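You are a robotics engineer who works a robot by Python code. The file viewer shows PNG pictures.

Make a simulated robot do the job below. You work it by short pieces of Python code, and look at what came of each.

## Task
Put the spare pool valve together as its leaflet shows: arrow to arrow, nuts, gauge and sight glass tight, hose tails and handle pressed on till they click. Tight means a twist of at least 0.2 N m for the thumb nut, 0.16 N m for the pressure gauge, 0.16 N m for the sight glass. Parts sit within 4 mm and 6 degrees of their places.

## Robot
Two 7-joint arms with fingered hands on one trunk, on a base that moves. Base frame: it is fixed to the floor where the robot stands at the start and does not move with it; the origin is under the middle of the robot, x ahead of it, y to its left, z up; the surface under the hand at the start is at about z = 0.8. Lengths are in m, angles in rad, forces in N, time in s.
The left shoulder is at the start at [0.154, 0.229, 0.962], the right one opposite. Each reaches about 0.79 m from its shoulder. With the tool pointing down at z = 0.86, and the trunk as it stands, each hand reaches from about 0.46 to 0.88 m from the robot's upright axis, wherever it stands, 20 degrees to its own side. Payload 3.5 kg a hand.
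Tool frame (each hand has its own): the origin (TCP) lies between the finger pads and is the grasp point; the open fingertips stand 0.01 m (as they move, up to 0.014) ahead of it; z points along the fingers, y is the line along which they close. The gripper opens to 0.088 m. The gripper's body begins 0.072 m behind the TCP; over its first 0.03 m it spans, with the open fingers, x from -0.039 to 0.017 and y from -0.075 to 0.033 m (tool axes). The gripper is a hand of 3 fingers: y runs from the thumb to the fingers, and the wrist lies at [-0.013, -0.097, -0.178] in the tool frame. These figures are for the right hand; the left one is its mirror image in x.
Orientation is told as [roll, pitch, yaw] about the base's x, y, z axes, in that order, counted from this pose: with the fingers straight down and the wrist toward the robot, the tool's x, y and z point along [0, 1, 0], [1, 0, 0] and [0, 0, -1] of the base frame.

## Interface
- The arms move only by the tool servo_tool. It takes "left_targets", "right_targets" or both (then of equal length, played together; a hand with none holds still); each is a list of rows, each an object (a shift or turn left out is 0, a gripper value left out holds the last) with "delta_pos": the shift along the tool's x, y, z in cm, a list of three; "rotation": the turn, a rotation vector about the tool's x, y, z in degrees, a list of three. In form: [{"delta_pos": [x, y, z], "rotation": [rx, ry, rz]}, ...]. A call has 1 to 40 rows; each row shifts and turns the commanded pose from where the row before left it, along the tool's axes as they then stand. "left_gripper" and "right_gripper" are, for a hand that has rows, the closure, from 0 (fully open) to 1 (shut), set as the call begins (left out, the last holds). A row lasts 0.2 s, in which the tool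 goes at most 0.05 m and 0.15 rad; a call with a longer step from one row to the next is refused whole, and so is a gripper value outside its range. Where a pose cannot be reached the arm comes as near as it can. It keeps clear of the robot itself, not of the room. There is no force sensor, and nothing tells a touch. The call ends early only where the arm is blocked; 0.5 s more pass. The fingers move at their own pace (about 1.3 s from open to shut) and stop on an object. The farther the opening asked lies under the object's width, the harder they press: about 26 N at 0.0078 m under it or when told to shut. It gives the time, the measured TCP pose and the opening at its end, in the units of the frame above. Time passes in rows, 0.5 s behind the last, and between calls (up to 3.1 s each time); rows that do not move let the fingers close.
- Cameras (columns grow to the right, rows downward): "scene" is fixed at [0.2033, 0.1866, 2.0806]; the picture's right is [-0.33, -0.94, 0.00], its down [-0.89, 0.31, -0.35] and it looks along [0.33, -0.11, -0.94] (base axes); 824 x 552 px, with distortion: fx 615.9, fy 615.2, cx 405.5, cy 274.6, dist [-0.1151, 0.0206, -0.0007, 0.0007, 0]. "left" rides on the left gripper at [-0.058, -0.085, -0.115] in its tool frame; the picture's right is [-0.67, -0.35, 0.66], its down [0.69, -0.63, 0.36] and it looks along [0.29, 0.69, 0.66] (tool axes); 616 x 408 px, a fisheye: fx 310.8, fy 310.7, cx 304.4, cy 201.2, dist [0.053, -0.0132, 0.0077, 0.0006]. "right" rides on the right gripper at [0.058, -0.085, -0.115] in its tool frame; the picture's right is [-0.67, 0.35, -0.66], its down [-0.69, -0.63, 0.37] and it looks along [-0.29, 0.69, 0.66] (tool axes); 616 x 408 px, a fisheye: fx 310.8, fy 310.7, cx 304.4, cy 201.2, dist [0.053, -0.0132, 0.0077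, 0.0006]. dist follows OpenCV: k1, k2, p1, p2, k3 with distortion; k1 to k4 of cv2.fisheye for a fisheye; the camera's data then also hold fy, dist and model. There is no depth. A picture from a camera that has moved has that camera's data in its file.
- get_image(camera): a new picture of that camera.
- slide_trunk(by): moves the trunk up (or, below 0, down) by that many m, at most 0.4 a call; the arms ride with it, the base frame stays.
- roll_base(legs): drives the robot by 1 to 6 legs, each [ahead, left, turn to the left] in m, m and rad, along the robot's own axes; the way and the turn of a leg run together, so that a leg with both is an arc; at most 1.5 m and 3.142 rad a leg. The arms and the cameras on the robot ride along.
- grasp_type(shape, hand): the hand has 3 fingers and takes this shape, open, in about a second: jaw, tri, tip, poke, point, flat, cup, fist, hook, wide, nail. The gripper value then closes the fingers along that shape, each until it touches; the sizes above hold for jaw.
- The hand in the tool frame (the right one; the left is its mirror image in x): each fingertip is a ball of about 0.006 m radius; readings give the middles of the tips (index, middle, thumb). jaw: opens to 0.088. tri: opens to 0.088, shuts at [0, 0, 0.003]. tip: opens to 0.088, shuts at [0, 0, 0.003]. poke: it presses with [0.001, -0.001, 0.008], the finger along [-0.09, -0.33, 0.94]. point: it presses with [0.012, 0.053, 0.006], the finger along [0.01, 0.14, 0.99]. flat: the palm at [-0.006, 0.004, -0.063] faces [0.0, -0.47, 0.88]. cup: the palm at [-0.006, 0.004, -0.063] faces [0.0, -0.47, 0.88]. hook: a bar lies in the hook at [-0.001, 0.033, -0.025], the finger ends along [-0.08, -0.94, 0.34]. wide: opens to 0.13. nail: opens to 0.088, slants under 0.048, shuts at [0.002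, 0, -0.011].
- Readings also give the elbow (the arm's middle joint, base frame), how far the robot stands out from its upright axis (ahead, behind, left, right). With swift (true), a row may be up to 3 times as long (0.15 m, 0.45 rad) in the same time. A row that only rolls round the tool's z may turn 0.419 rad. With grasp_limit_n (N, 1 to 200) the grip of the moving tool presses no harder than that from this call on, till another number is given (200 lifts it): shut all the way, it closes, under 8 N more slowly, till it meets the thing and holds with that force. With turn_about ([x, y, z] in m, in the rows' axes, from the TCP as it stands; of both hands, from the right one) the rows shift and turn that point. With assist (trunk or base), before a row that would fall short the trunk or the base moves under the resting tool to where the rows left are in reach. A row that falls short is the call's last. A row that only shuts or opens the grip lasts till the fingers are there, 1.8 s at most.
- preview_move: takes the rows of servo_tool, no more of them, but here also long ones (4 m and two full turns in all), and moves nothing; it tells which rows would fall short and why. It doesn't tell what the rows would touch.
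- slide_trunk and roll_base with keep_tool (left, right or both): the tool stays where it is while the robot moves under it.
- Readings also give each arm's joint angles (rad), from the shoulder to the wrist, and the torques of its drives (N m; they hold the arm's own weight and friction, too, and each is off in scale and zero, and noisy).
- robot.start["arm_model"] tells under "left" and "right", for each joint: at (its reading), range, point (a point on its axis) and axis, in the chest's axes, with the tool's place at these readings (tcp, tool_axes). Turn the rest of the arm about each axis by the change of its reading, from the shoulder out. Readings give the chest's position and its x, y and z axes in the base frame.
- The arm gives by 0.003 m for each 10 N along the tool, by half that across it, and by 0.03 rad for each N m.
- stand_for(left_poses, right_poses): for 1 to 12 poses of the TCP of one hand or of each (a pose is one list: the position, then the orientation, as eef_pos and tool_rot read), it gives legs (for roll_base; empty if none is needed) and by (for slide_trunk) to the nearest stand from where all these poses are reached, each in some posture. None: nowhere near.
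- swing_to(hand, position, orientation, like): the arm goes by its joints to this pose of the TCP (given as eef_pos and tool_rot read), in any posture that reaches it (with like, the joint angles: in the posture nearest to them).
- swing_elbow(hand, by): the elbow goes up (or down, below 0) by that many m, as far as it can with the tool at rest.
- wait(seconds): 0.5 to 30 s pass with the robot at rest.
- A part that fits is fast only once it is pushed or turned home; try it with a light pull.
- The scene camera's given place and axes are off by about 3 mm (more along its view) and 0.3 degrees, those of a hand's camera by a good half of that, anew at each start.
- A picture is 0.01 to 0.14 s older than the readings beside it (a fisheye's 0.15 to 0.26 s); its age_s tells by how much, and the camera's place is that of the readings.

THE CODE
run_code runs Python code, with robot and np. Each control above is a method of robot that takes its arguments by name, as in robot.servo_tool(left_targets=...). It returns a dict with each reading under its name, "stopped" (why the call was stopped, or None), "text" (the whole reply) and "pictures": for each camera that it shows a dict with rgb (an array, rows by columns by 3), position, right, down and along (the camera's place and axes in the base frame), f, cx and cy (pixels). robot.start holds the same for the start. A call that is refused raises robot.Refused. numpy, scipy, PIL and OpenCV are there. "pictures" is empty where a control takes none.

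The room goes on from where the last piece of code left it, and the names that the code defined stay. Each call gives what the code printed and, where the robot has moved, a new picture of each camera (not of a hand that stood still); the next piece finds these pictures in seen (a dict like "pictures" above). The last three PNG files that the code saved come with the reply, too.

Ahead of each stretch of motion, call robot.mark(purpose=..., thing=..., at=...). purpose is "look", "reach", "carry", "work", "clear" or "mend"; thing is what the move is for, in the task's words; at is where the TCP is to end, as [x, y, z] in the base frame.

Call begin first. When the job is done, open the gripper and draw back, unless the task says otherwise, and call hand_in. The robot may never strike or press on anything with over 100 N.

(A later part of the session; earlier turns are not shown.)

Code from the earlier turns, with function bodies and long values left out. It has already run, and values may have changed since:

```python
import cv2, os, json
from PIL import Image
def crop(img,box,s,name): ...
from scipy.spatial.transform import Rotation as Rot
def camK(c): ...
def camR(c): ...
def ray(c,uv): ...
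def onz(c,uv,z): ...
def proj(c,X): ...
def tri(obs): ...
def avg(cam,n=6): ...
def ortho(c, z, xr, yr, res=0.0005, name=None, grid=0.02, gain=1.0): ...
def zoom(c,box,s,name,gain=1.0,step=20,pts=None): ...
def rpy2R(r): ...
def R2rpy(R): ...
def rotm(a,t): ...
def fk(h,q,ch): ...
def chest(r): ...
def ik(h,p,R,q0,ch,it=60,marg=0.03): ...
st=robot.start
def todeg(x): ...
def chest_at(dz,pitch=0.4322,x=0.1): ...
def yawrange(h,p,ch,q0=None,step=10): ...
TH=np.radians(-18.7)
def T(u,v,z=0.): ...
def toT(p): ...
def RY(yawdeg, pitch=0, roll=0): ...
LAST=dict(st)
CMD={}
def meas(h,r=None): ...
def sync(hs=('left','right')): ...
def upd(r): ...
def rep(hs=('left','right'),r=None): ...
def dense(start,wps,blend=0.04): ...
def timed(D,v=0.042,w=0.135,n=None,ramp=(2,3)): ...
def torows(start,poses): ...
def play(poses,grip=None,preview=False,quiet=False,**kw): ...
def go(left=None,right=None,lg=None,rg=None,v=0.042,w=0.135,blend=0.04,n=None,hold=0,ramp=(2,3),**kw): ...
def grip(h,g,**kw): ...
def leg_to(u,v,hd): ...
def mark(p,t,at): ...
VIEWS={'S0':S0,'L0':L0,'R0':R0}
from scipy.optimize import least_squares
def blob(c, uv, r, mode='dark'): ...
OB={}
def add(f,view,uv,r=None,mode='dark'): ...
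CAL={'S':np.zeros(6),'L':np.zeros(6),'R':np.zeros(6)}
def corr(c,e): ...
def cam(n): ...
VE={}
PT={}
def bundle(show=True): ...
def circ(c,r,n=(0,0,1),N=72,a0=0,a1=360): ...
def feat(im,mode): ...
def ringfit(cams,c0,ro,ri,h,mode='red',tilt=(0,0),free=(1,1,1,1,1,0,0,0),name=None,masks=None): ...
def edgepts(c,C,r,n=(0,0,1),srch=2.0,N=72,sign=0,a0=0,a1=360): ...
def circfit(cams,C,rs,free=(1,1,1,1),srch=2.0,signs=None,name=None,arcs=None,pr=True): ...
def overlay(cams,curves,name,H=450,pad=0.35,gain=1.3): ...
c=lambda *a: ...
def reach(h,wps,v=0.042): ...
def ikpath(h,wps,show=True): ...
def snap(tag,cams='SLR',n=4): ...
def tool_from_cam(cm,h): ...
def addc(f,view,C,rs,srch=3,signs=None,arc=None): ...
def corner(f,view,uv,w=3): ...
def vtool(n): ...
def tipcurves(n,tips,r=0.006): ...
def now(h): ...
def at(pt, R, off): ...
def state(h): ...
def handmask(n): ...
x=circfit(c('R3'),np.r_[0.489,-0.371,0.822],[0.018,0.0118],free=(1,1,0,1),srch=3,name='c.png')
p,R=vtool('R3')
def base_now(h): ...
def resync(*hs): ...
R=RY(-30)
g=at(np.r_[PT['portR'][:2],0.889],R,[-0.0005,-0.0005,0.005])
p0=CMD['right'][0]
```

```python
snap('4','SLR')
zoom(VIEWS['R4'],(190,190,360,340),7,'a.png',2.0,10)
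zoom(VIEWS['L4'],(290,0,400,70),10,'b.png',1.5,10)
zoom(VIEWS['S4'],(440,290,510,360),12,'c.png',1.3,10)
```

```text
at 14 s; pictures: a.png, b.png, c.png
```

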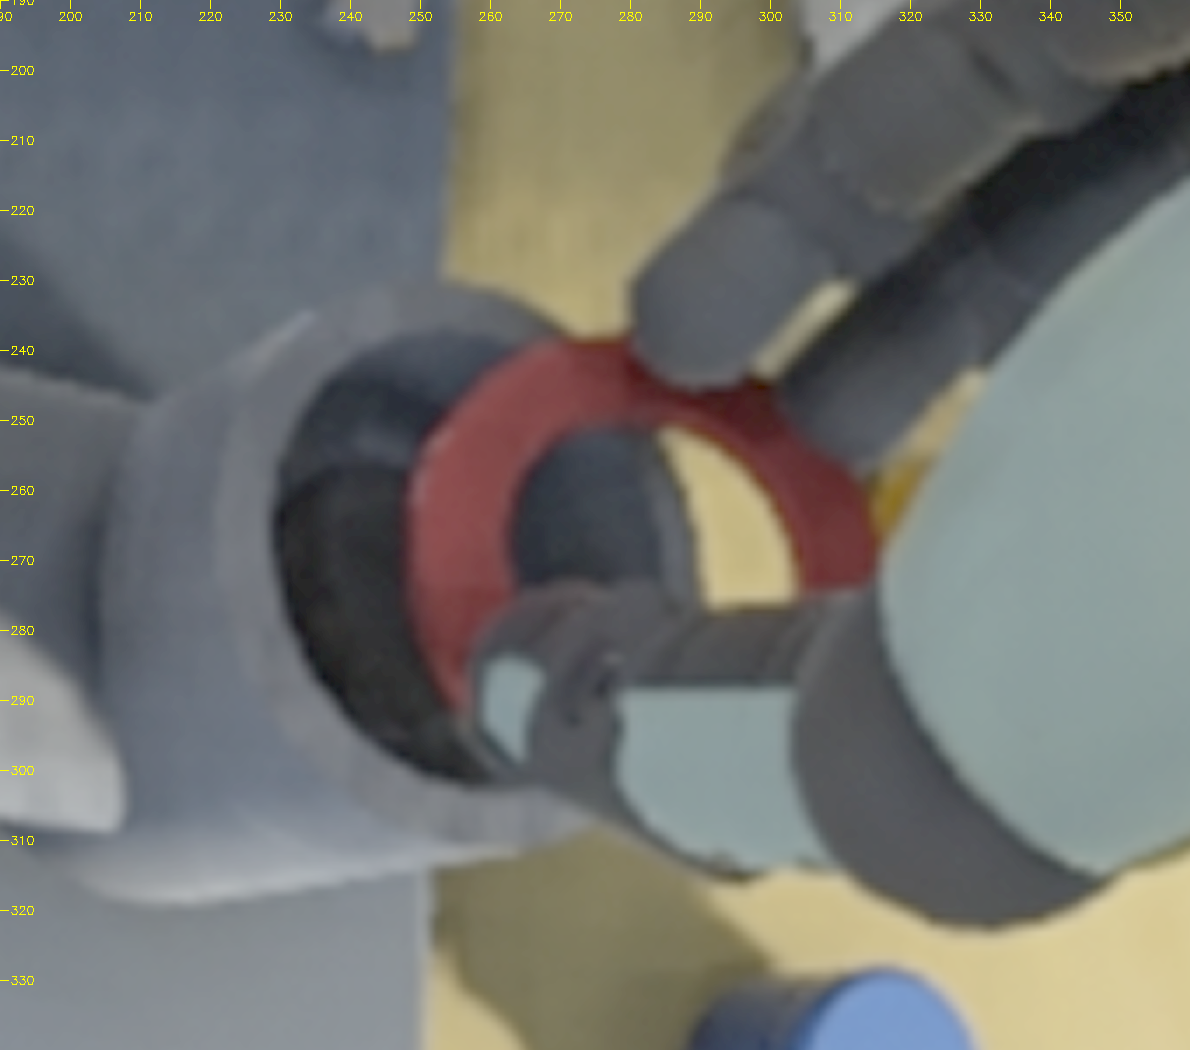

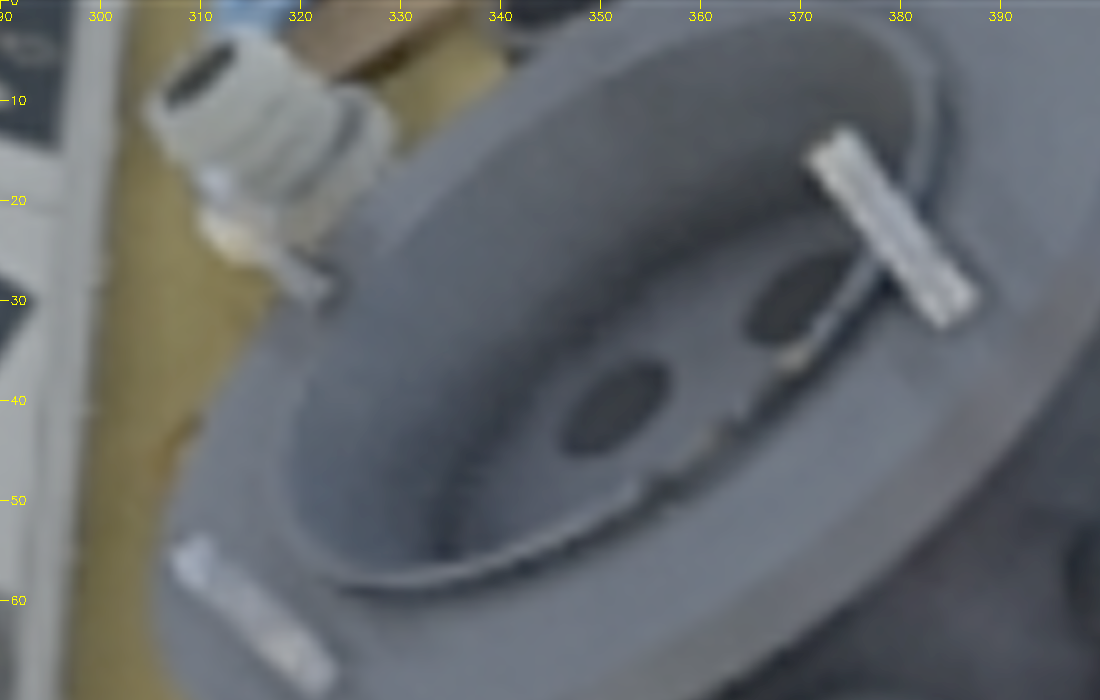

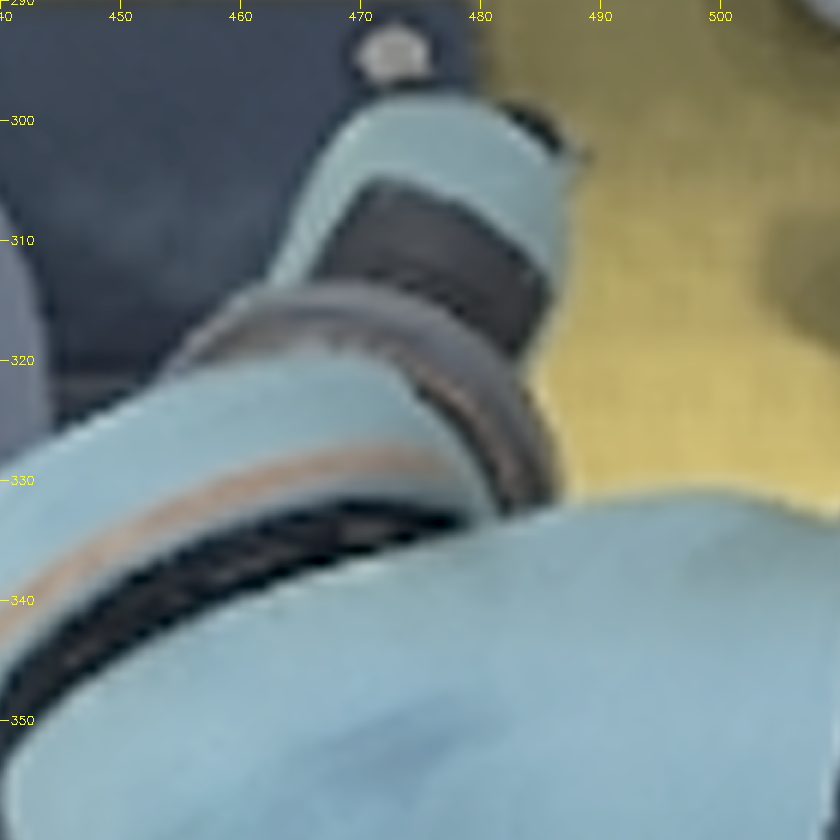

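```python
def polymask(polys,shape=(408,616)):
    m=np.ones(shape,np.uint8)
    for p in polys:cv2.fillPoly(m,[np.round(np.array(p)).astype(np.int32)],0)
    return m.astype(float)
def localize(n,pts,circs=(),show=True):
    pass
v='R4'
add('nutB',v,proj(cam(v),PT['nutB']),2.5)
for f in['h1','h2']:add(f,v,proj(cam(v),PT[f]),20)
corner('fa2',v,proj(cam(v),PT['fa2']),3) if False else None
add('leafBL',v,(85,33))
addc('portR',v,PT['portR'],[0.024,0.0191],4,[0,1])
def bundle(show=True,sp=0.001):
    fs=[f for f in OB if len(OB[f])>=2];vs=sorted({v for f in fs for v in OB[f] if v[0]!='S'})
    X0=np.array([PT[f] if f in PT else tri([(VIEWS[v],p) for v,p in OB[f].items()])[0] for f in fs])
    allv=sorted({v for f in fs for v in OB[f]})
    idx={v:[i for i,f in enumerate(fs) if v in OB[f]] for v in allv}
    uv={v:np.array([OB[fs[i]][v] for i in idx[v]]) for v in allv}
    def unpack(x): return dict(zip('SLR',x[:18].reshape(3,6))),dict(zip(vs,x[18:18+6*len(vs)].reshape(-1,6))),x[18+6*len(vs):].reshape(-1,3)
    def res(x,raw=False):
        C,E,X=unpack(x);o=[];rw={}
        for v in allv:
            c=corr(VIEWS[v],C[v[0]]); c=corr(c,E[v]) if v in E else c
            d=proj(c,X[idx[v]]).reshape(-1,2)-uv[v];rw[v]=d;d=d/0.3
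            o.append((d*(1+(d**2).sum(1,keepdims=True)/6)**-0.25).ravel())
        if raw:return rw
        o.append(C['S']/np.r_[.003,.003,.005,[.005]*3])
        for k in 'LR':o.append(C[k]/np.r_[.0017,.0017,.0025,[.003]*3])
        for v in vs:o.append(E[v]/np.r_[[sp]*3,[.002]*3])
        return np.concatenate(o)
    x0=np.r_[np.concatenate([CAL[k] for k in 'SLR']),np.concatenate([VE.get(v,np.zeros(6)) for v in vs]),X0.ravel()]
    s=least_squares(res,x0,x_scale=1e-3,max_nfev=30);C,E,X=unpack(s.x);CAL.update(C);VE.update(E);PT.update(dict(zip(fs,X)))
    rw=res(s.x,True)
    for k in 'SLR':print(k,(CAL[k][:3]*1e3).round(1),np.degrees(CAL[k][3:]).round(2))
    for v in vs:print(v,(VE[v][:3]*1e3).round(1),np.degrees(VE[v][3:]).round(2),'rms',np.sqrt((rw[v]**2).mean()).round(2))
    if show:
        for i,f in enumerate(fs):
            if show is True or f in show:print(f.ljust(9),X[i],toT(X[i])[:2],{v:round(float(np.linalg.norm(rw[v][idx[v].index(i)])),1) for v in OB[f]})
bundle(['portR','h1','h2','nutB','leafBL'])
m=polymask([[(255,293),(258,279),(266,272),(314,272),(315,260),(400,200),(400,340),(255,340)],[(279,230),(280,242),(288,247),(298,246),(301,252),(311,259),(316,260),(340,220),(290,210)]])
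p,R=vtool(v);print('tool',p,toT(p))
for z0 in(0.005,0.009):
    rr=ringfit(c(v),p+R@[0,0,z0],0.018,0.0115,0.004,free=(1,1,1,1,1,0,0,0),name='a.png',masks=[m]);print(R.T@(rr[0]-p),R.T@rr[1])
overlay(c(v),[circ(PT['portR'],0.024),circ(PT['portR'],0.0191)]+tipcurves(v,LAST['right_fingertips']),'b.png',900,0.2,2)
```

```text
portR R4 [-0.1  0.4  0. ] [23.7 19.2]
S [ 1.9 -0.8  2.7] [-0.01  0.1   0.17]
L [1.3 2.  0.5] [-0.11  0.19  0.12]
R [ 0.4 -1.4 -3.8] [-0.08 -0.05 -0.15]
L0 [-0.6 -0.1  0.1] [ 0.01 -0.03  0.01] rms 0.28
L1 [ 1.   0.6 -0.4] [-0.05  0.12  0.03] rms 0.18
L2 [0.1 0.1 0.3] [-0.01 -0.01  0.02] rms 0.03
R0 [ 0.6  0.1 -0.2] [ 0.05  0.01 -0.01] rms 0.15
R1 [-0.3  0.2  0. ] [-0.03  0.04 -0.  ] rms 0.12
R2 [-1.1 -1.1  0.4] [-0.11 -0.18  0.09] rms 0.15
R3 [ 1.1  0.6 -0.7] [ 0.04  0.06 -0.02] rms 0.14
R4 [-0.2 -0.1 -0.2] [ 0.02  0.04 -0.12] rms 0.14
nutB      [ 0.603  -0.1244  0.8148] [ 0.1364 -0.1706] {'S1': 0.3, 'L0': 0.1, 'R0': 0.3, 'L1': 0.2, 'R1': 0.1, 'R4': 0.3}
leafBL    [0.7073 0.0398 0.8046] [0.1825 0.0183] {'L0': 0.6, 'R0': 0.5, 'L1': 0.3, 'R1': 0.2, 'R4': 0.3}
portR     [ 0.4793 -0.0475  0.8713] [-0.0055 -0.1375] {'S2': 0.0, 'L0': 0.0, 'L1': 0.1, 'R1': 0.2, 'R4': 0.1}
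h1        [0.4982 0.0627 0.8506] [-0.0228 -0.0271] {'S2': 0.2, 'L0': 0.1, 'L1': 0.3, 'R4': 0.1}
h2        [0.5318 0.0512 0.8505] [ 0.0127 -0.0271] {'S2': 0.2, 'L0': 0.0, 'L1': 0.2, 'R4': 0.0}
tool [ 0.4783 -0.0489  0.8986] [-0.0059 -0.1391  0.8986]
c [ 0.4727 -0.0382  0.9042] T [-0.0146 -0.1308] tilt u,v [ 5.8 12.1] ro,ri,h [18.  11.5  4. ] rms 0.085
[ 0.0028 -0.0118 -0.0056] [ 0.229  -0.021  -0.9732]
c [ 0.4728 -0.0387  0.9037] T [-0.0144 -0.1312] tilt u,v [ 5.5 12.5] ro,ri,h [18.  11.5  4. ] rms 0.081
[ 0.0026 -0.0114 -0.0051] [ 0.2327 -0.0297 -0.9721]
at 14 s; pictures: a.png, b.png
```

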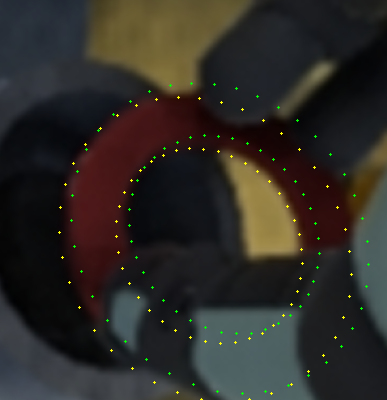

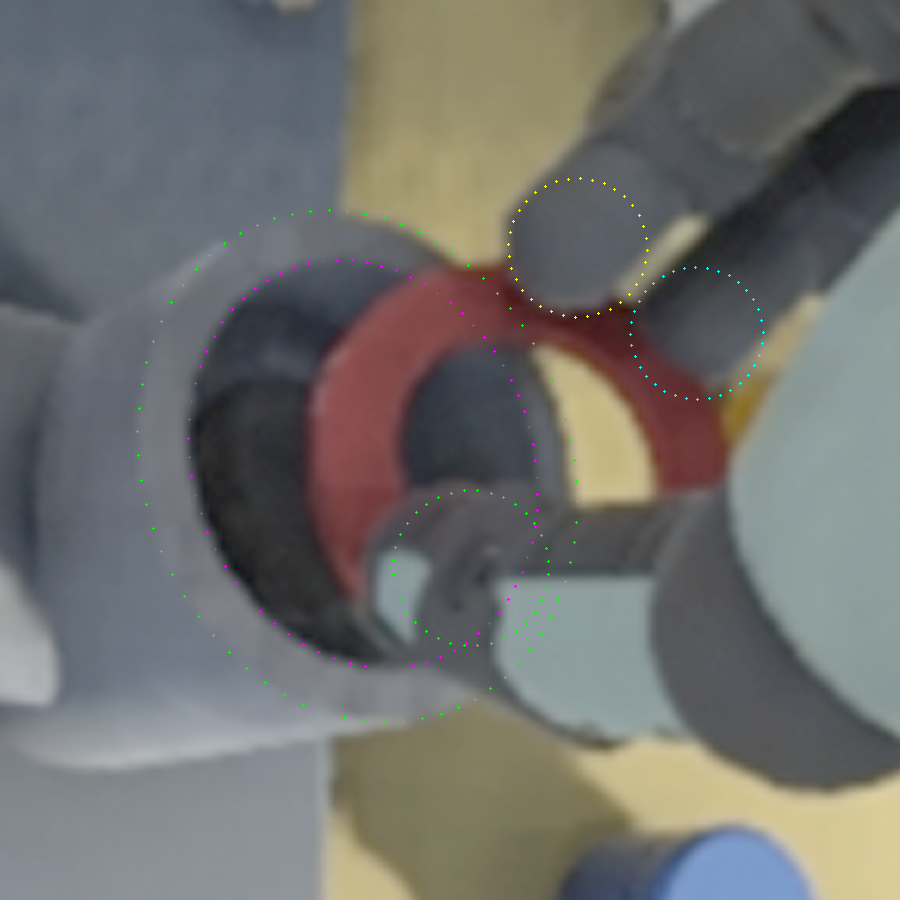

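```python
def tcam(n):  # camera in the tool frame
    p,R=vtool(n);cm=dict(cam(n));Rc=R.T@camR(cm);cm['position']=R.T@(cm['position']-p);cm['right'],cm['down'],cm['along']=Rc.T;return cm
def totool(n,uv,z): return onz(tcam(n),uv,z)
def toolview(n,z,name,half=0.035,res=0.0001,gain=1.8,curves=()):
    cm=tcam(n);g=np.arange(-half,half,res);Y,X=np.meshgrid(-g,-g,indexing='ij')  # up=+y, left=+x
    uv=proj(cm,np.c_[X.ravel(),Y.ravel(),np.full(X.size,z)]).reshape(X.shape+(2,)).astype('f')
    im=cv2.remap(cm['rgb'],uv[...,0],uv[...,1],cv2.INTER_CUBIC);im=np.clip(255*(im/255.)**(1/gain),0,255).astype(np.uint8)
    for a in np.arange(-0.05,0.0501,0.005):
        for b in np.arange(-0.05,0.0501,0.005):cv2.circle(im,(int(round((half-a)/res)),int(round((half-b)/res))),3 if abs(a)+abs(b)<1e-6 else 1,(255,255,0),-1)
    for cu in curves:
        for q in cu:cv2.circle(im,(int(round((half-q[0])/res)),int(round((half-q[1])/res))),1,(0,255,0),-1)
    if name:Image.fromarray(im).save(name)
    return im
cc=[circ([0,0,0],0.018),circ([0,0,0],0.0117)]
Image.fromarray(np.hstack([toolview('R3',0.003,None,curves=cc),toolview('R4',0.003,None,curves=cc)])).save('a.png')
outer=np.array([(270.7,238.9),(261.4,242.6),(252.9,251.4),(248.6,260),(248.3,270),(249.7,280),(254.3,289.7),(278.6,238.3),(300,244.3),(314.6,260)])
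inner=np.array([(275.7,251.1),(268.6,253.6),(263.6,260.7),(262.9,270),(285.7,251.4),(294.3,255),(301.4,264.3),(303.9,275)])
cm=tcam('R4')
def res(x):
    n=np.r_[x[3:5],1];n/=np.linalg.norm(n);o=[]
    for E,r,f in((outer,0.018,np.min),(inner,0.0117,np.max)):
        d=ray(cm,E);rs=[]
        for s in(-.002,0,.002):
            cc=x[:3]+s*n;t=((cc-cm['position'])@n)/(d@n);rs.append(np.linalg.norm(cm['position']+d*t[:,None]-cc,axis=1))
        o.append(f(rs,axis=0)-r)
    return np.concatenate(o)*1e3
for t in[(0,0),(-.5,0),(0,.5),(-.4,.5),(-1,1.5)]:
    s=least_squares(res,np.r_[0,0,0.006,t],x_scale=[1e-3]*3+[.05]*2);print(s.x,np.sqrt((s.fun**2).mean()))
```

```text
[-0.0014 -0.0047  0.0045 -0.3886  0.0917] 0.3280684395987271
[-0.0014 -0.0047  0.0045 -0.3886  0.0917] 0.3280684396153376
[-0.0014 -0.0047  0.0045 -0.3886  0.0917] 0.32806843961507887
[-0.0014 -0.0047  0.0045 -0.3886  0.0917] 0.32806843959920823
[-0.0018 -0.0051  0.006  -0.7869  1.5999] 0.33858900614501913
at 14 s; pictures: a.png
```

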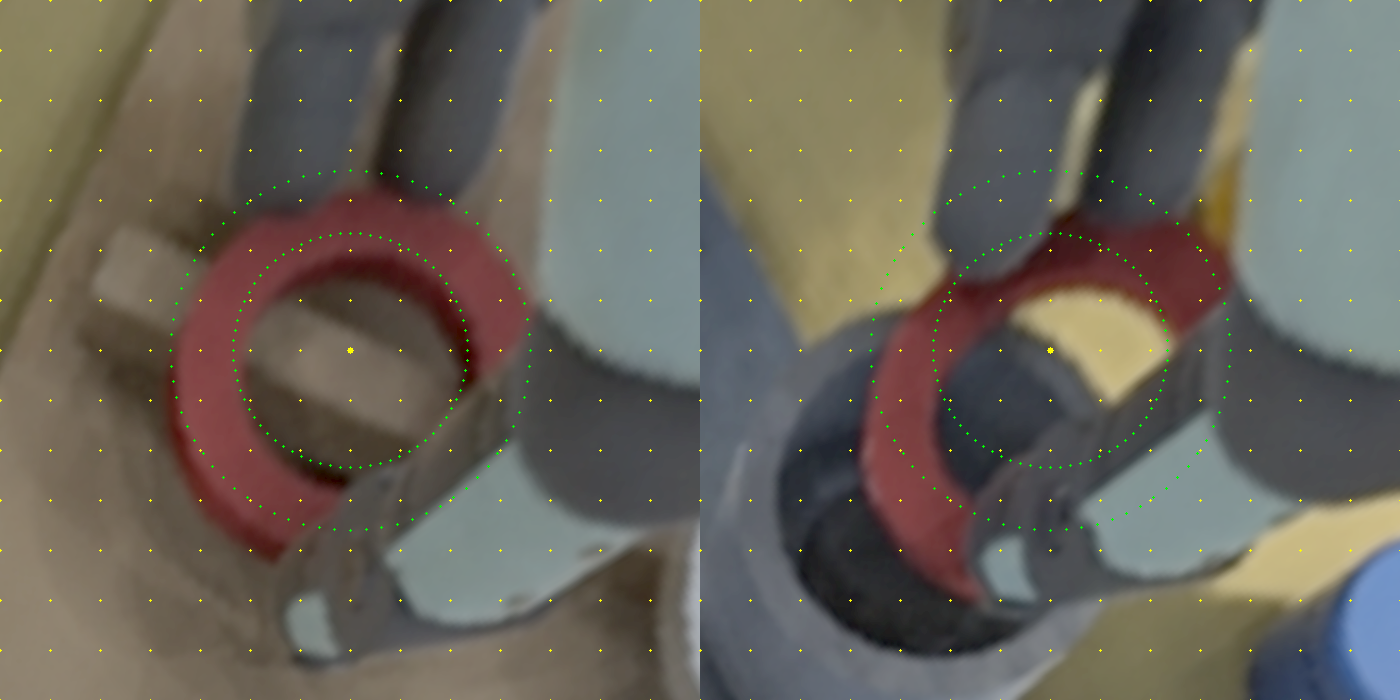

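```python
VIEWS['R4']=avg('right',12)
def big(n,box,s,g):
    x0,y0,x1,y1=box;im=cv2.warpAffine(VIEWS[n]['rgb'].astype('f'),np.array([[s,0,-x0*s],[0,s,-y0*s]],float),(int((x1-x0)*s),int((y1-y0)*s)),flags=cv2.INTER_LANCZOS4)
    return np.clip(im*g,0,255).astype(np.uint8)
Image.fromarray(np.hstack([big('R3',(240,215,330,320),8,2.2),big('R4',(240,215,330,320),8,2.2)])).save('a.png')
x=circfit([tcam('R3')],np.r_[-0.001,-0.003,0.003],[0.018,0.0117],free=(1,1,0,1),srch=1.5)
print(robot.get_image(camera='right')['pictures']['right']['position'],VIEWS['R4']['position'])
```

```text
c [-0.001  -0.0023  0.003 ] T [-0.4748 -0.2487] r [18.4 12. ] med 0.22 107
[0.4666 0.0539 1.0139] [0.4666 0.0539 1.0139]
at 14 s; pictures: a.png
```

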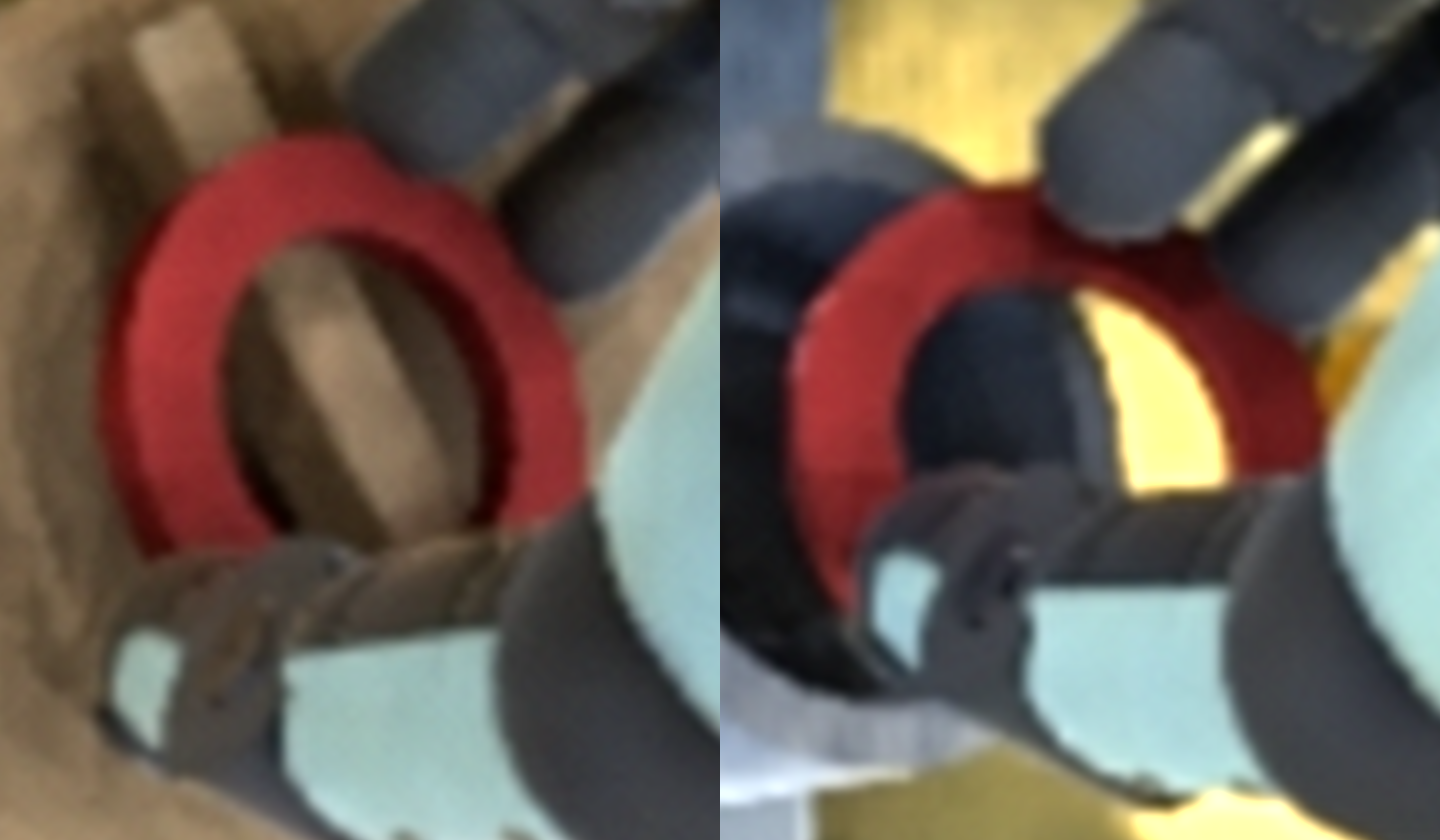

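```python
def cam_at(h,p,R):
    c0=dict(robot.start['pictures'][h]);p0,R0_=meas(h,st)
    Rtc=R0_.T@camR(c0);ptc=R0_.T@(c0['position']-p0);c0['position']=p+R@ptc;c0['right'],c0['down'],c0['along']=(R@Rtc).T;return c0
for yaw,pit in[(-60,0),(-70,-15),(-80,-10),(-70,-20)]:
    cm=cam_at('left',T(-0.03,0.33,1.0),RY(yaw,pit));print(yaw,pit,toT(cm['position']),[proj(cm,PT[k]+[0,0,0.02]).round() for k in('portR','portF','portL')])
resync('left')
mark('look','red sealing ring',T(-0.03,0.33,1.0))
go(left=[(T(-0.03,0.33,1.0),RY(-70,-15))])
snap('5','LR',6)
u,v=proj(cam('L5'),PT['portR']+[0,0,0.02]).astype(int)
Image.fromarray(big('L5',(u-40,v-35,u+40,v+35),12,1.6)).save('a.png');print(u-40,v-35)
print(LAST['right_fingertips'],LAST['right_grip_width'])
```

```text
-60 0 [-0.1222  0.3746  1.1174] [array([350.,  -2.]), array([443.,  -5.]), array([365., 111.])]
-70 -15 [-0.1225  0.4157  1.0914] [array([361.,  72.]), array([440.,  53.]), array([377., 163.])]
-80 -10 [-0.1047  0.4222  1.1009] [array([313.,  86.]), array([391.,  60.]), array([343., 170.])]
-70 -20 [-0.1251  0.4228  1.0813] [array([376.,  87.]), array([453.,  66.]), array([388., 175.])]
t 15.4 stopped None
left p [0.6067 0.4047 1.0004] T [-0.0297  0.3317] rpyT [  0.1 -14.9 -69.9] dev mm [0.8 1.5 0.4] deg [ 0.11 -0.11  0.15] w 0.0878
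   q [ 1.031  1.487 -0.424  1.229  2.871 -1.799 -0.569] elb [0.3417, 0.606, 1.0715] tau [9.07, 10.56, 4.89, -1.08, 0.32, 0.46, 0.2]
319 33
[[0.005, 0.0144, 0.0027], [-0.0101, 0.0179, 0.004], [0.0006, -0.0174, 0.0015]] 0.0219
at 15 s; pictures: scene, left, a.png
```

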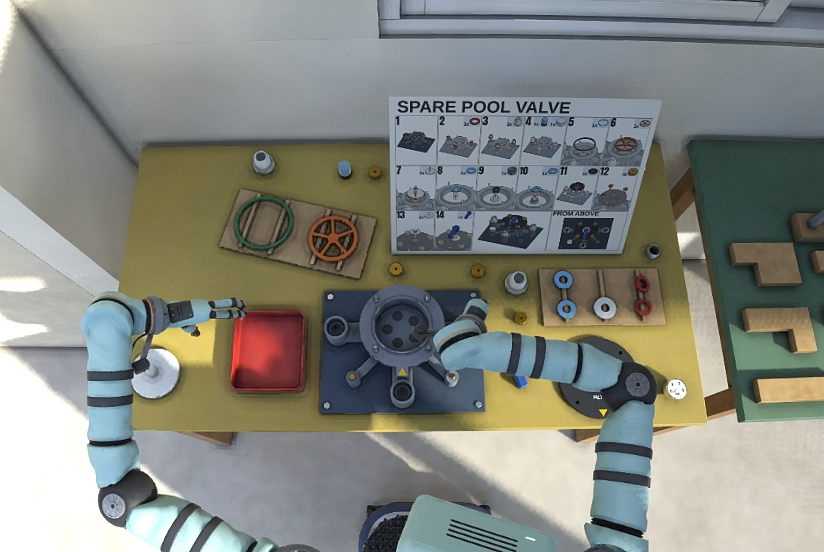

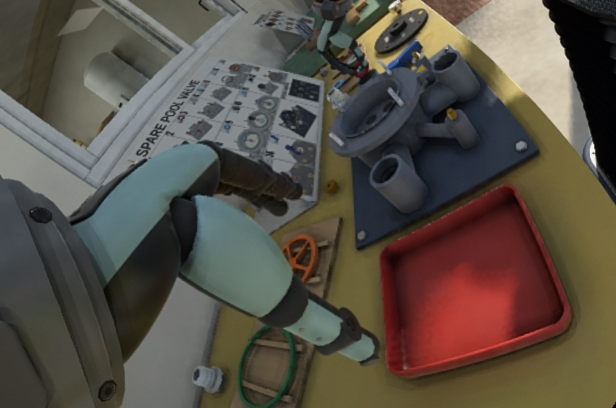

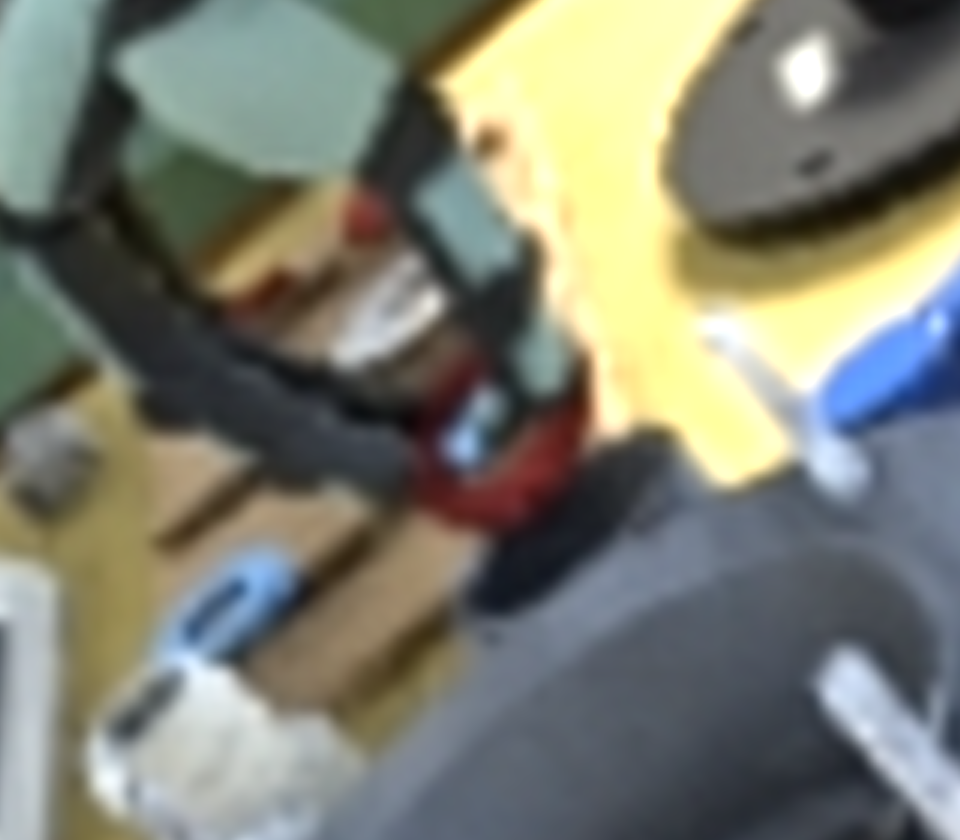

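```python
v='L5'
add('boltNL',v,proj(cam(v),PT['boltNL']),5,'bright');add('boltFL',v,proj(cam(v),PT['boltFL']),4,'bright')
add('nutA',v,proj(cam(v),PT['nutA']),1.2);addc('portL',v,PT['portL'],[0.024,0.0191],3,[0,1]);addc('portF',v,PT['portF'],[0.024,0.0191],2,[0,1])
add('lidFL',v,(319+815/12,33+162/12));add('tail1',v,(319+143/12,33+707/12))
bundle(['portL','portF','lidFL','tail1','nutA','boltNL','boltFL','portR'])
VE['R5']=np.zeros(6)
p,R=vtool('R4')
oL=np.array([(410,470),(440,515),(490,533),(540,510),(575,465),(592,410),(588,365),(470,358),(430,405)])/12+[319,33]
def sil(cm,E,x,r,f):
    n=np.r_[x[3:5],1];n/=np.linalg.norm(n);d=ray(cm,E);rs=[]
    for s in(-.002,0,.002):
        cc=x[:3]+s*n;t=((cc-cm['position'])@n)/(d@n);rs.append(np.linalg.norm(cm['position']+d*t[:,None]-cc,axis=1))
    return (f(rs,axis=0)-r)*1e3
cR,cL=cam('R4'),cam('L5')
def res(x): return np.r_[sil(cR,outer,x,x[5],np.min),sil(cR,inner,x,0.0119,np.max),0.4*sil(cL,oL,x,x[5],np.min)]
s=least_squares(res,np.r_[p+R@[0,-0.004,0.006],0.2,0.2,0.0183],x_scale=[1e-3]*3+[.05]*2+[1e-3]);x=s.x;n=np.r_[x[3:5],1];n/=np.linalg.norm(n)
print(x,s.fun.round(1));print('tool',R.T@(x[:3]-p),R.T@n,'vs port',(x[:3]-PT['portR'])*1e3)
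tips=[p+R@np.array(t) for t in LAST['right_fingertips']]
overlay([cR,cL],[circ(x[:3],x[5],n,40),circ(x[:3],0.0119,n,30),np.array(tips),circ(PT['portR'],0.0191,N=40)],'a.png',750,0.2,1.8)
print(np.abs(VIEWS['R5']['rgb'][230:300,245:320].astype(int)-VIEWS['R4']['rgb'][230:300,245:320]).mean())
```

```text
big shift boltNL L5 [521.7032 142.7499] [520.3671 144.9234]
portL L5 [1.9 1.9 0. ] [23.9 18.8]
portF L5 [1.6 3.7 0. ] [21.  20.9]
S [ 1.9 -0.4  2.5] [0.03 0.1  0.2 ]
L [1.3 1.7 1. ] [-0.12  0.21  0.1 ]
R [ 0.2 -1.7 -3.6] [-0.1  -0.01 -0.15]
L0 [-0.7 -0.1  0. ] [ 0.03 -0.03  0.03] rms 0.29
L1 [ 0.8  0.7 -0.5] [-0.04  0.11  0.06] rms 0.18
L2 [0.1 0.6 0.8] [-0.07 -0.04  0.04] rms 0.11
L5 [ 0.4 -0.6 -0.2] [ 0.01  0.06 -0.09] rms 0.23
R0 [ 0.7  0.2 -0.1] [ 0.03  0.03 -0.02] rms 0.15
R1 [-0.3  0.2  0. ] [-0.03  0.05 -0.  ] rms 0.12
R2 [-1.1 -1.2  0.3] [-0.11 -0.18  0.09] rms 0.15
R3 [ 1.   0.5 -0.7] [ 0.04  0.06 -0.01] rms 0.14
R4 [-0.2 -0.2 -0.1] [ 0.03  0.04 -0.13] rms 0.15
nutA      [0.6678 0.0442 0.814 ] [0.1437 0.0098] {'L0': 0.0, 'R0': 0.2, 'L1': 0.2, 'R1': 0.1, 'L2': 0.1, 'S2': 0.2, 'L5': 0.2}
lidFL     [ 0.3629 -0.2467  0.81  ] [-0.0518 -0.3635] {'S1': 0.1, 'R0': 0.1, 'R1': 0.1, 'L5': 0.1}
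boltFL    [0.6547 0.1996 0.8109] [0.0815 0.1527] {'S1': 0.1, 'L0': 0.0, 'L2': 0.1, 'L5': 0.1}
tail1     [ 0.5474 -0.1922  0.85  ] [ 0.1055 -0.2527] {'S1': 0.4, 'L0': 0.9, 'R0': 0.2, 'L1': 0.2, 'R1': 0.2, 'L5': 0.2}
portR     [ 0.4798 -0.0477  0.871 ] [-0.0049 -0.1375] {'S2': 0.0, 'L0': 0.0, 'L1': 0.1, 'R1': 0.3, 'R4': 0.1}
portF     [0.3981 0.1229 0.87  ] [-0.137  -0.0021] {'S2': 0.2, 'L1': 0.2, 'L5': 0.7}
portL     [0.5677 0.2079 0.8699] [-0.0036  0.1327] {'S2': 0.1, 'L2': 0.2, 'L5': 0.1}
boltNL    [0.432  0.2755 0.8111] [-0.1538  0.1533] {'S2': 0.2, 'L2': 0.2, 'L5': 0.3}
[ 0.4757 -0.052   0.887   0.2503  0.3266  0.0185] [-0.3  0.1  0.4  0.6  0.1  0.5  0.8 -0.6 -0.3  0.6  0.1  0.2 -0.2 -0.1  0.3  0.8  0.5  0.8 -0.3 -0.6 -0.3 -0.1 -0.3 -0.6 -0.6 -1.3 -0.9]
tool [-0.0041  0.0005  0.0115] [ 0.3703 -0.0787 -0.9255] vs port [-4.1032 -4.3177 16.0248]
1.866031746031746
at 15 s; pictures: a.png
```

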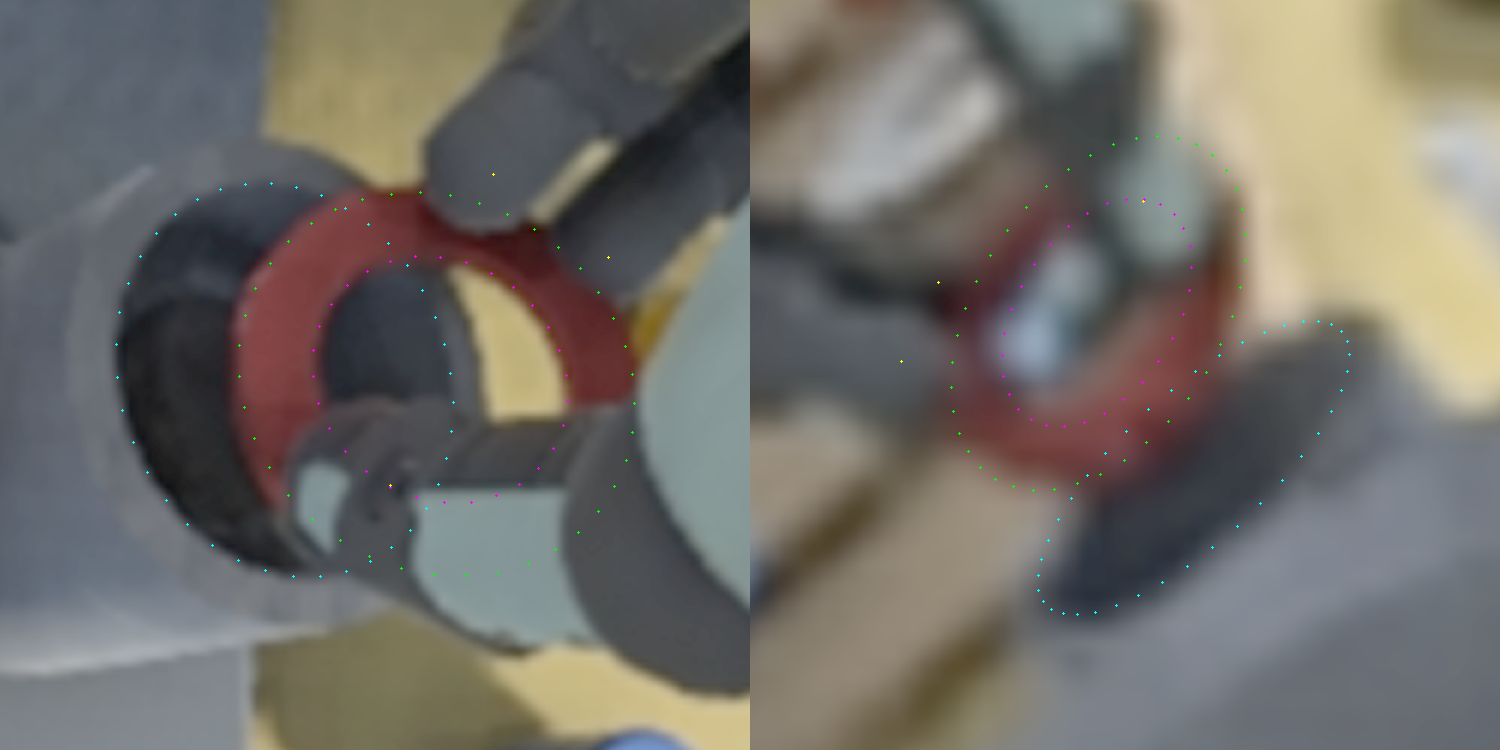

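```python
OB['portF'].pop('L5')
off=np.array([-0.0037,-0.0004,0.0105])
p,R=vtool('R4');d=PT['portR']-(p+R@off);print(d)
resync('right');cp,cR=CMD['right']
tgt=cp+np.r_[d[:2],0.888-p[2]]
mark('carry','red sealing ring',tgt)
go(right=[(cp+np.r_[d[:2],-0.003],None),(tgt,None)],v=0.005,blend=0.002)
def locate(n,obs,sp=0.0015):
    # obs: feature -> uv ; refine this view's own pose error against the fixed map
    X=np.array([PT[f] for f in obs]);uv=np.array(list(obs.values()));c0=corr(VIEWS[n],CAL[n[0]])
    def res(e):
        d=(proj(corr(c0,e),X).reshape(-1,2)-uv)/0.3
        return np.r_[(d*(1+(d**2).sum(1,keepdims=True)/6)**-0.25).ravel(),e/np.r_[[sp]*3,[.002]*3]]
    s=least_squares(res,np.zeros(6),x_scale=1e-3);VE[n]=s.x
    print(n,'corr',(s.x[:3]*1e3).round(1),np.degrees(s.x[3:]).round(2),dict(zip(obs,np.linalg.norm(proj(cam(n),X).reshape(-1,2)-uv,axis=1).round(1).tolist())))
    p,R=vtool(n);print('  tool',p,toT(p)[:2]);return p,R
FT={'h0':('blob',0.0095,'dark'),'h1':('blob',0.0095,'dark'),'h2':('blob',0.0095,'dark'),'h3':('blob',0.0095,'dark'),'h4':('blob',0.0095,'dark'),
 'nutA':('blob',0.0025,'dark'),'nutB':('blob',0.0025,'dark'),'nutC':('blob',0.0025,'dark'),'nutD':('blob',0.0025,'dark'),
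 'portR':('circ',[0.024,0.0191],[0,1]),'portL':('circ',[0.024,0.0191],[0,1]),'portF':('circ',[0.024,0.0191],[0,1]),
 'blue1':('circ',[0.02,0.0096],None),'blue2':('circ',[0.02,0.0096],None),'arrow':('blob',0.007,'yellow'),'lidarrow':('blob',0.007,'yellow'),
 'lidFL':('blob',0.0035,'dark'),'lidFR':('blob',0.0035,'dark'),'lidNL':('blob',0.0035,'dark'),'lidNR':('blob',0.0035,'dark'),
 'boltFL':('blob',0.006,'bright'),'boltFR':('blob',0.006,'bright'),'boltNL':('blob',0.006,'bright'),'boltNR':('blob',0.006,'bright')}
def find(n,f):
    cm=cam(n);k=FT.get(f,('corner',));uv=proj(cm,PT[f]);px=np.linalg.norm(PT[f]-cm['position'])/cm['f']
    if k[0]=='blob':return blob(cm,uv,k[1]/px,k[2])
    if k[0]=='circ':return proj(cm,circfit([cm],PT[f],k[1],free=(1,1,0,0),srch=max(2,min(5,0.002/px)),signs=k[2],pr=False)[:3])
    g=cv2.cvtColor(cm['rgb'],cv2.COLOR_RGB2GRAY).astype('f');return cv2.cornerSubPix(g,np.array([[uv]],'f'),(5,5),(-1,-1),(3,30,0.01))[0,0].astype(float)
def loc(n,fs,keep=False):
    for it in range(2 if False else 1):o={f:find(n,f) for f in fs};r=locate(n,o)
    if keep:
        for f in o:OB[f][n]=o[f]
    return r
snap('6','LR')
p,R=loc('R6',['h1','h2','nutB','portR'])
print('ring-port',(p+R@off-PT['portR'])*1e3,LAST['right_fingertips'])
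u,v=proj(cam('L5'),PT['portR']+[0,0,0.02]).astype(int)
Image.fromarray(np.hstack([big('R6',(225,210,335,320),7,2.2),big('L6',(u-27,v-27,u+28,v+28),14,1.6)])).save('a.png')
```

```text
[ 0.0044  0.0034 -0.0171]
t 16.9 stopped None
right p [ 0.483  -0.0445  0.8855] T [-0.0029 -0.1335] rpyT [  0.    0.1 -30.2] dev mm [-0.8  0.7 -2.1] deg [-0.01 -0.05  0.08] w 0.0219
   q [ 1.71   0.654 -1.267  1.696  1.726 -2.208  2.637] elb [0.2418, -0.2153, 1.0715] tau [15.09, 4.74, 9.36, 0.31, -0.41, -0.25, -0.09]
R6 corr [ 1.5 -0.4  0.5] [ 0.01  0.06 -0.03] {'h1': 0.1, 'h2': 0.1, 'nutB': 0.2, 'portR': 0.2}
  tool [ 0.483  -0.0459  0.8856] [-0.0024 -0.1348]
ring-port [ 0.1705 -0.3518  4.1469] [[0.005, 0.0144, 0.0027], [-0.0101, 0.0179, 0.004], [0.0006, -0.0174, 0.0015]]
at 17 s; pictures: scene, right, a.png
```

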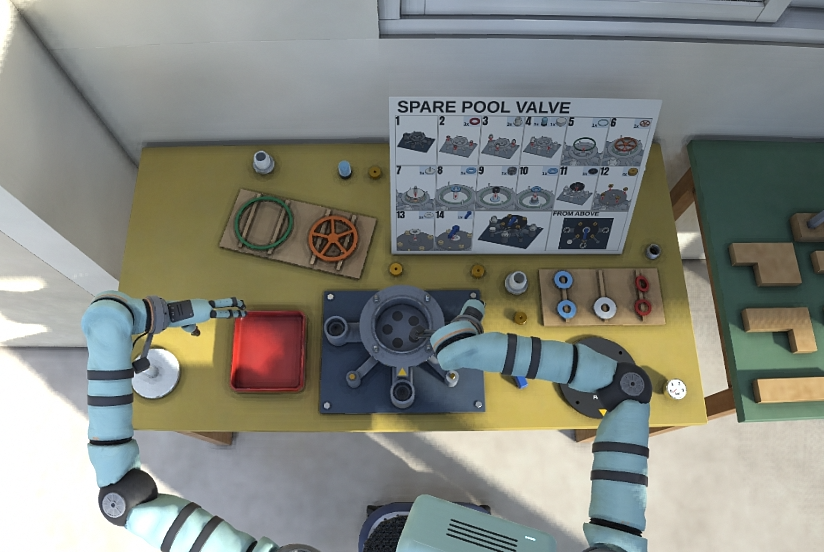

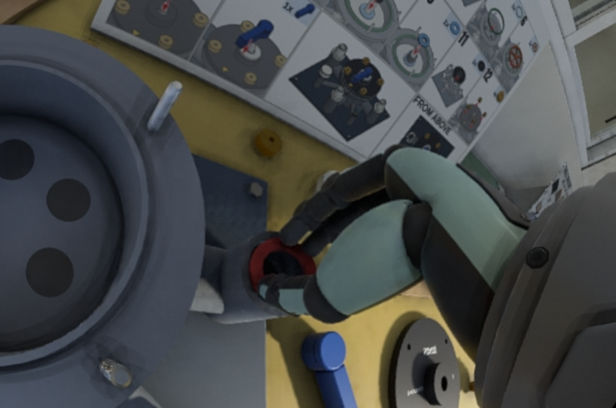

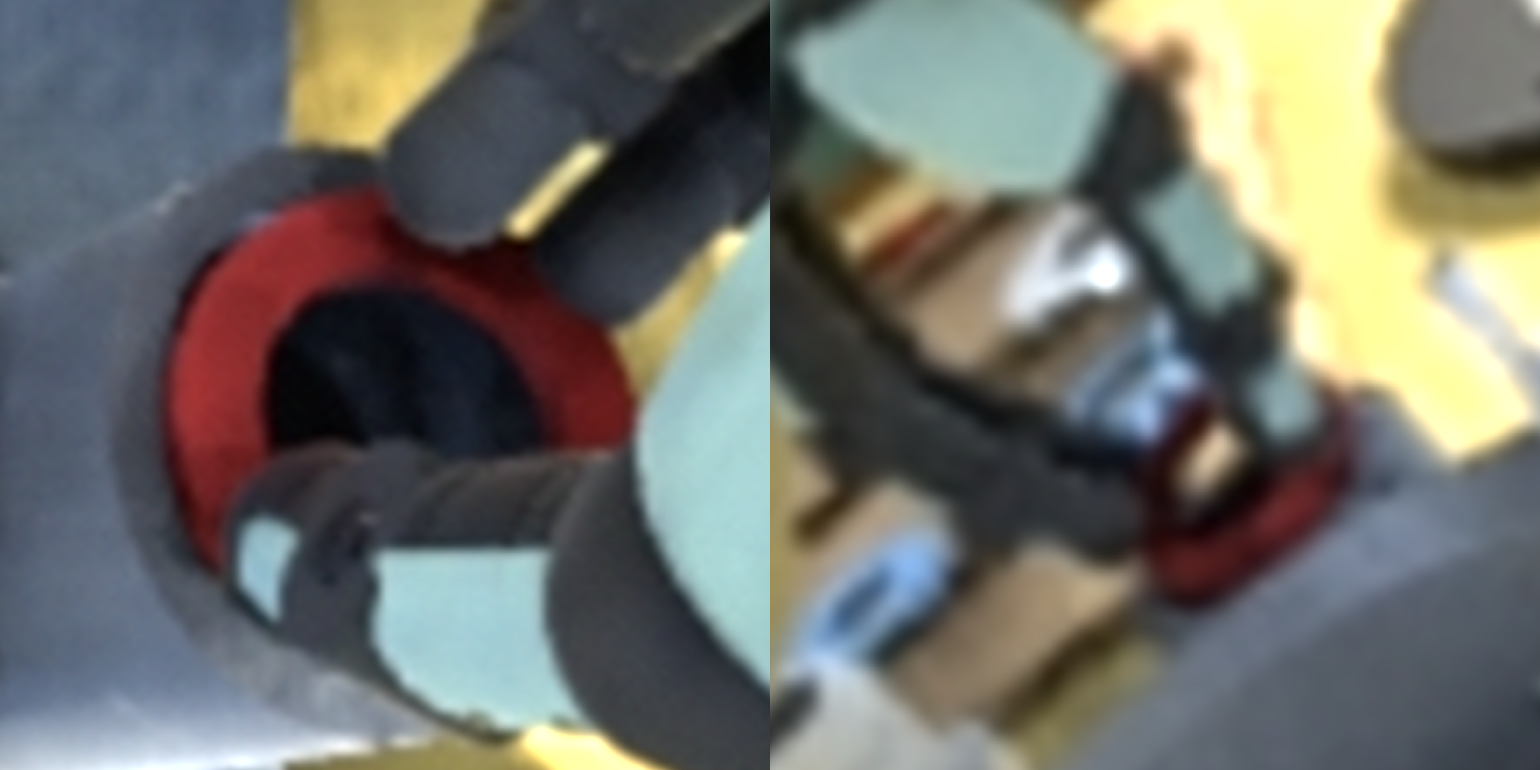

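```python
resync('right');cp,cR=CMD['right']
go(right=[(cp+[0,0,-0.004],None)],v=0.004)
print(LAST['right_fingertips'])
snap('7','R');p,R=loc('R7',['h1','h2','nutB'])
Image.fromarray(big('R7',(225,210,335,320),7,2.2)).save('a.png')
mark('clear','red sealing ring',cp+[0,0,0.03])
grip('right',0.45)
snap('8','R')
Image.fromarray(big('R8',(225,210,335,320),7,2.8)).save('b.png')
```

```text
t 17.8 stopped None
right p [ 0.4829 -0.0448  0.8827] T [-0.0029 -0.1338] rpyT [  0.    0.2 -30.2] dev mm [-0.1 -0.4  1.6] deg [-0.01  0.04  0.06] w 0.022
   q [ 1.703  0.649 -1.267  1.689  1.716 -2.201  2.632] elb [0.2443, -0.2121, 1.067] tau [14.78, 4.29, 7.88, -0.08, -0.48, -0.27, -0.07]
[[0.0051, 0.0129, 0.0023], [-0.01, 0.0178, 0.0033], [0.0, -0.0173, 0.0017]]
R7 corr [1.4 0.  0.1] [ 0.04  0.04 -0.01] {'h1': 0.0, 'h2': 0.0, 'nutB': 0.1}
  tool [ 0.4829 -0.0458  0.8824] [-0.0026 -0.1348]
t 18.9 stopped None
right p [ 0.4829 -0.0448  0.8815] T [-0.0029 -0.1338] rpyT [  0.    0.1 -30.2] dev mm [-0.1 -0.4  0.4] deg [-0.05  0.    0.06] w 0.0473
   q [ 1.703  0.649 -1.269  1.691  1.714 -2.201  2.634] elb [0.2443, -0.2121, 1.067] tau [15.73, 4.3, 9.12, 0.06, -0.42, -0.27, -0.05]
tips [[0.0053, 0.0295, 0.0031], [-0.0086, 0.0305, 0.0046], [0.0004, -0.0309, 0.0032]]
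at 19 s; pictures: scene, right, a.png, b.png
```

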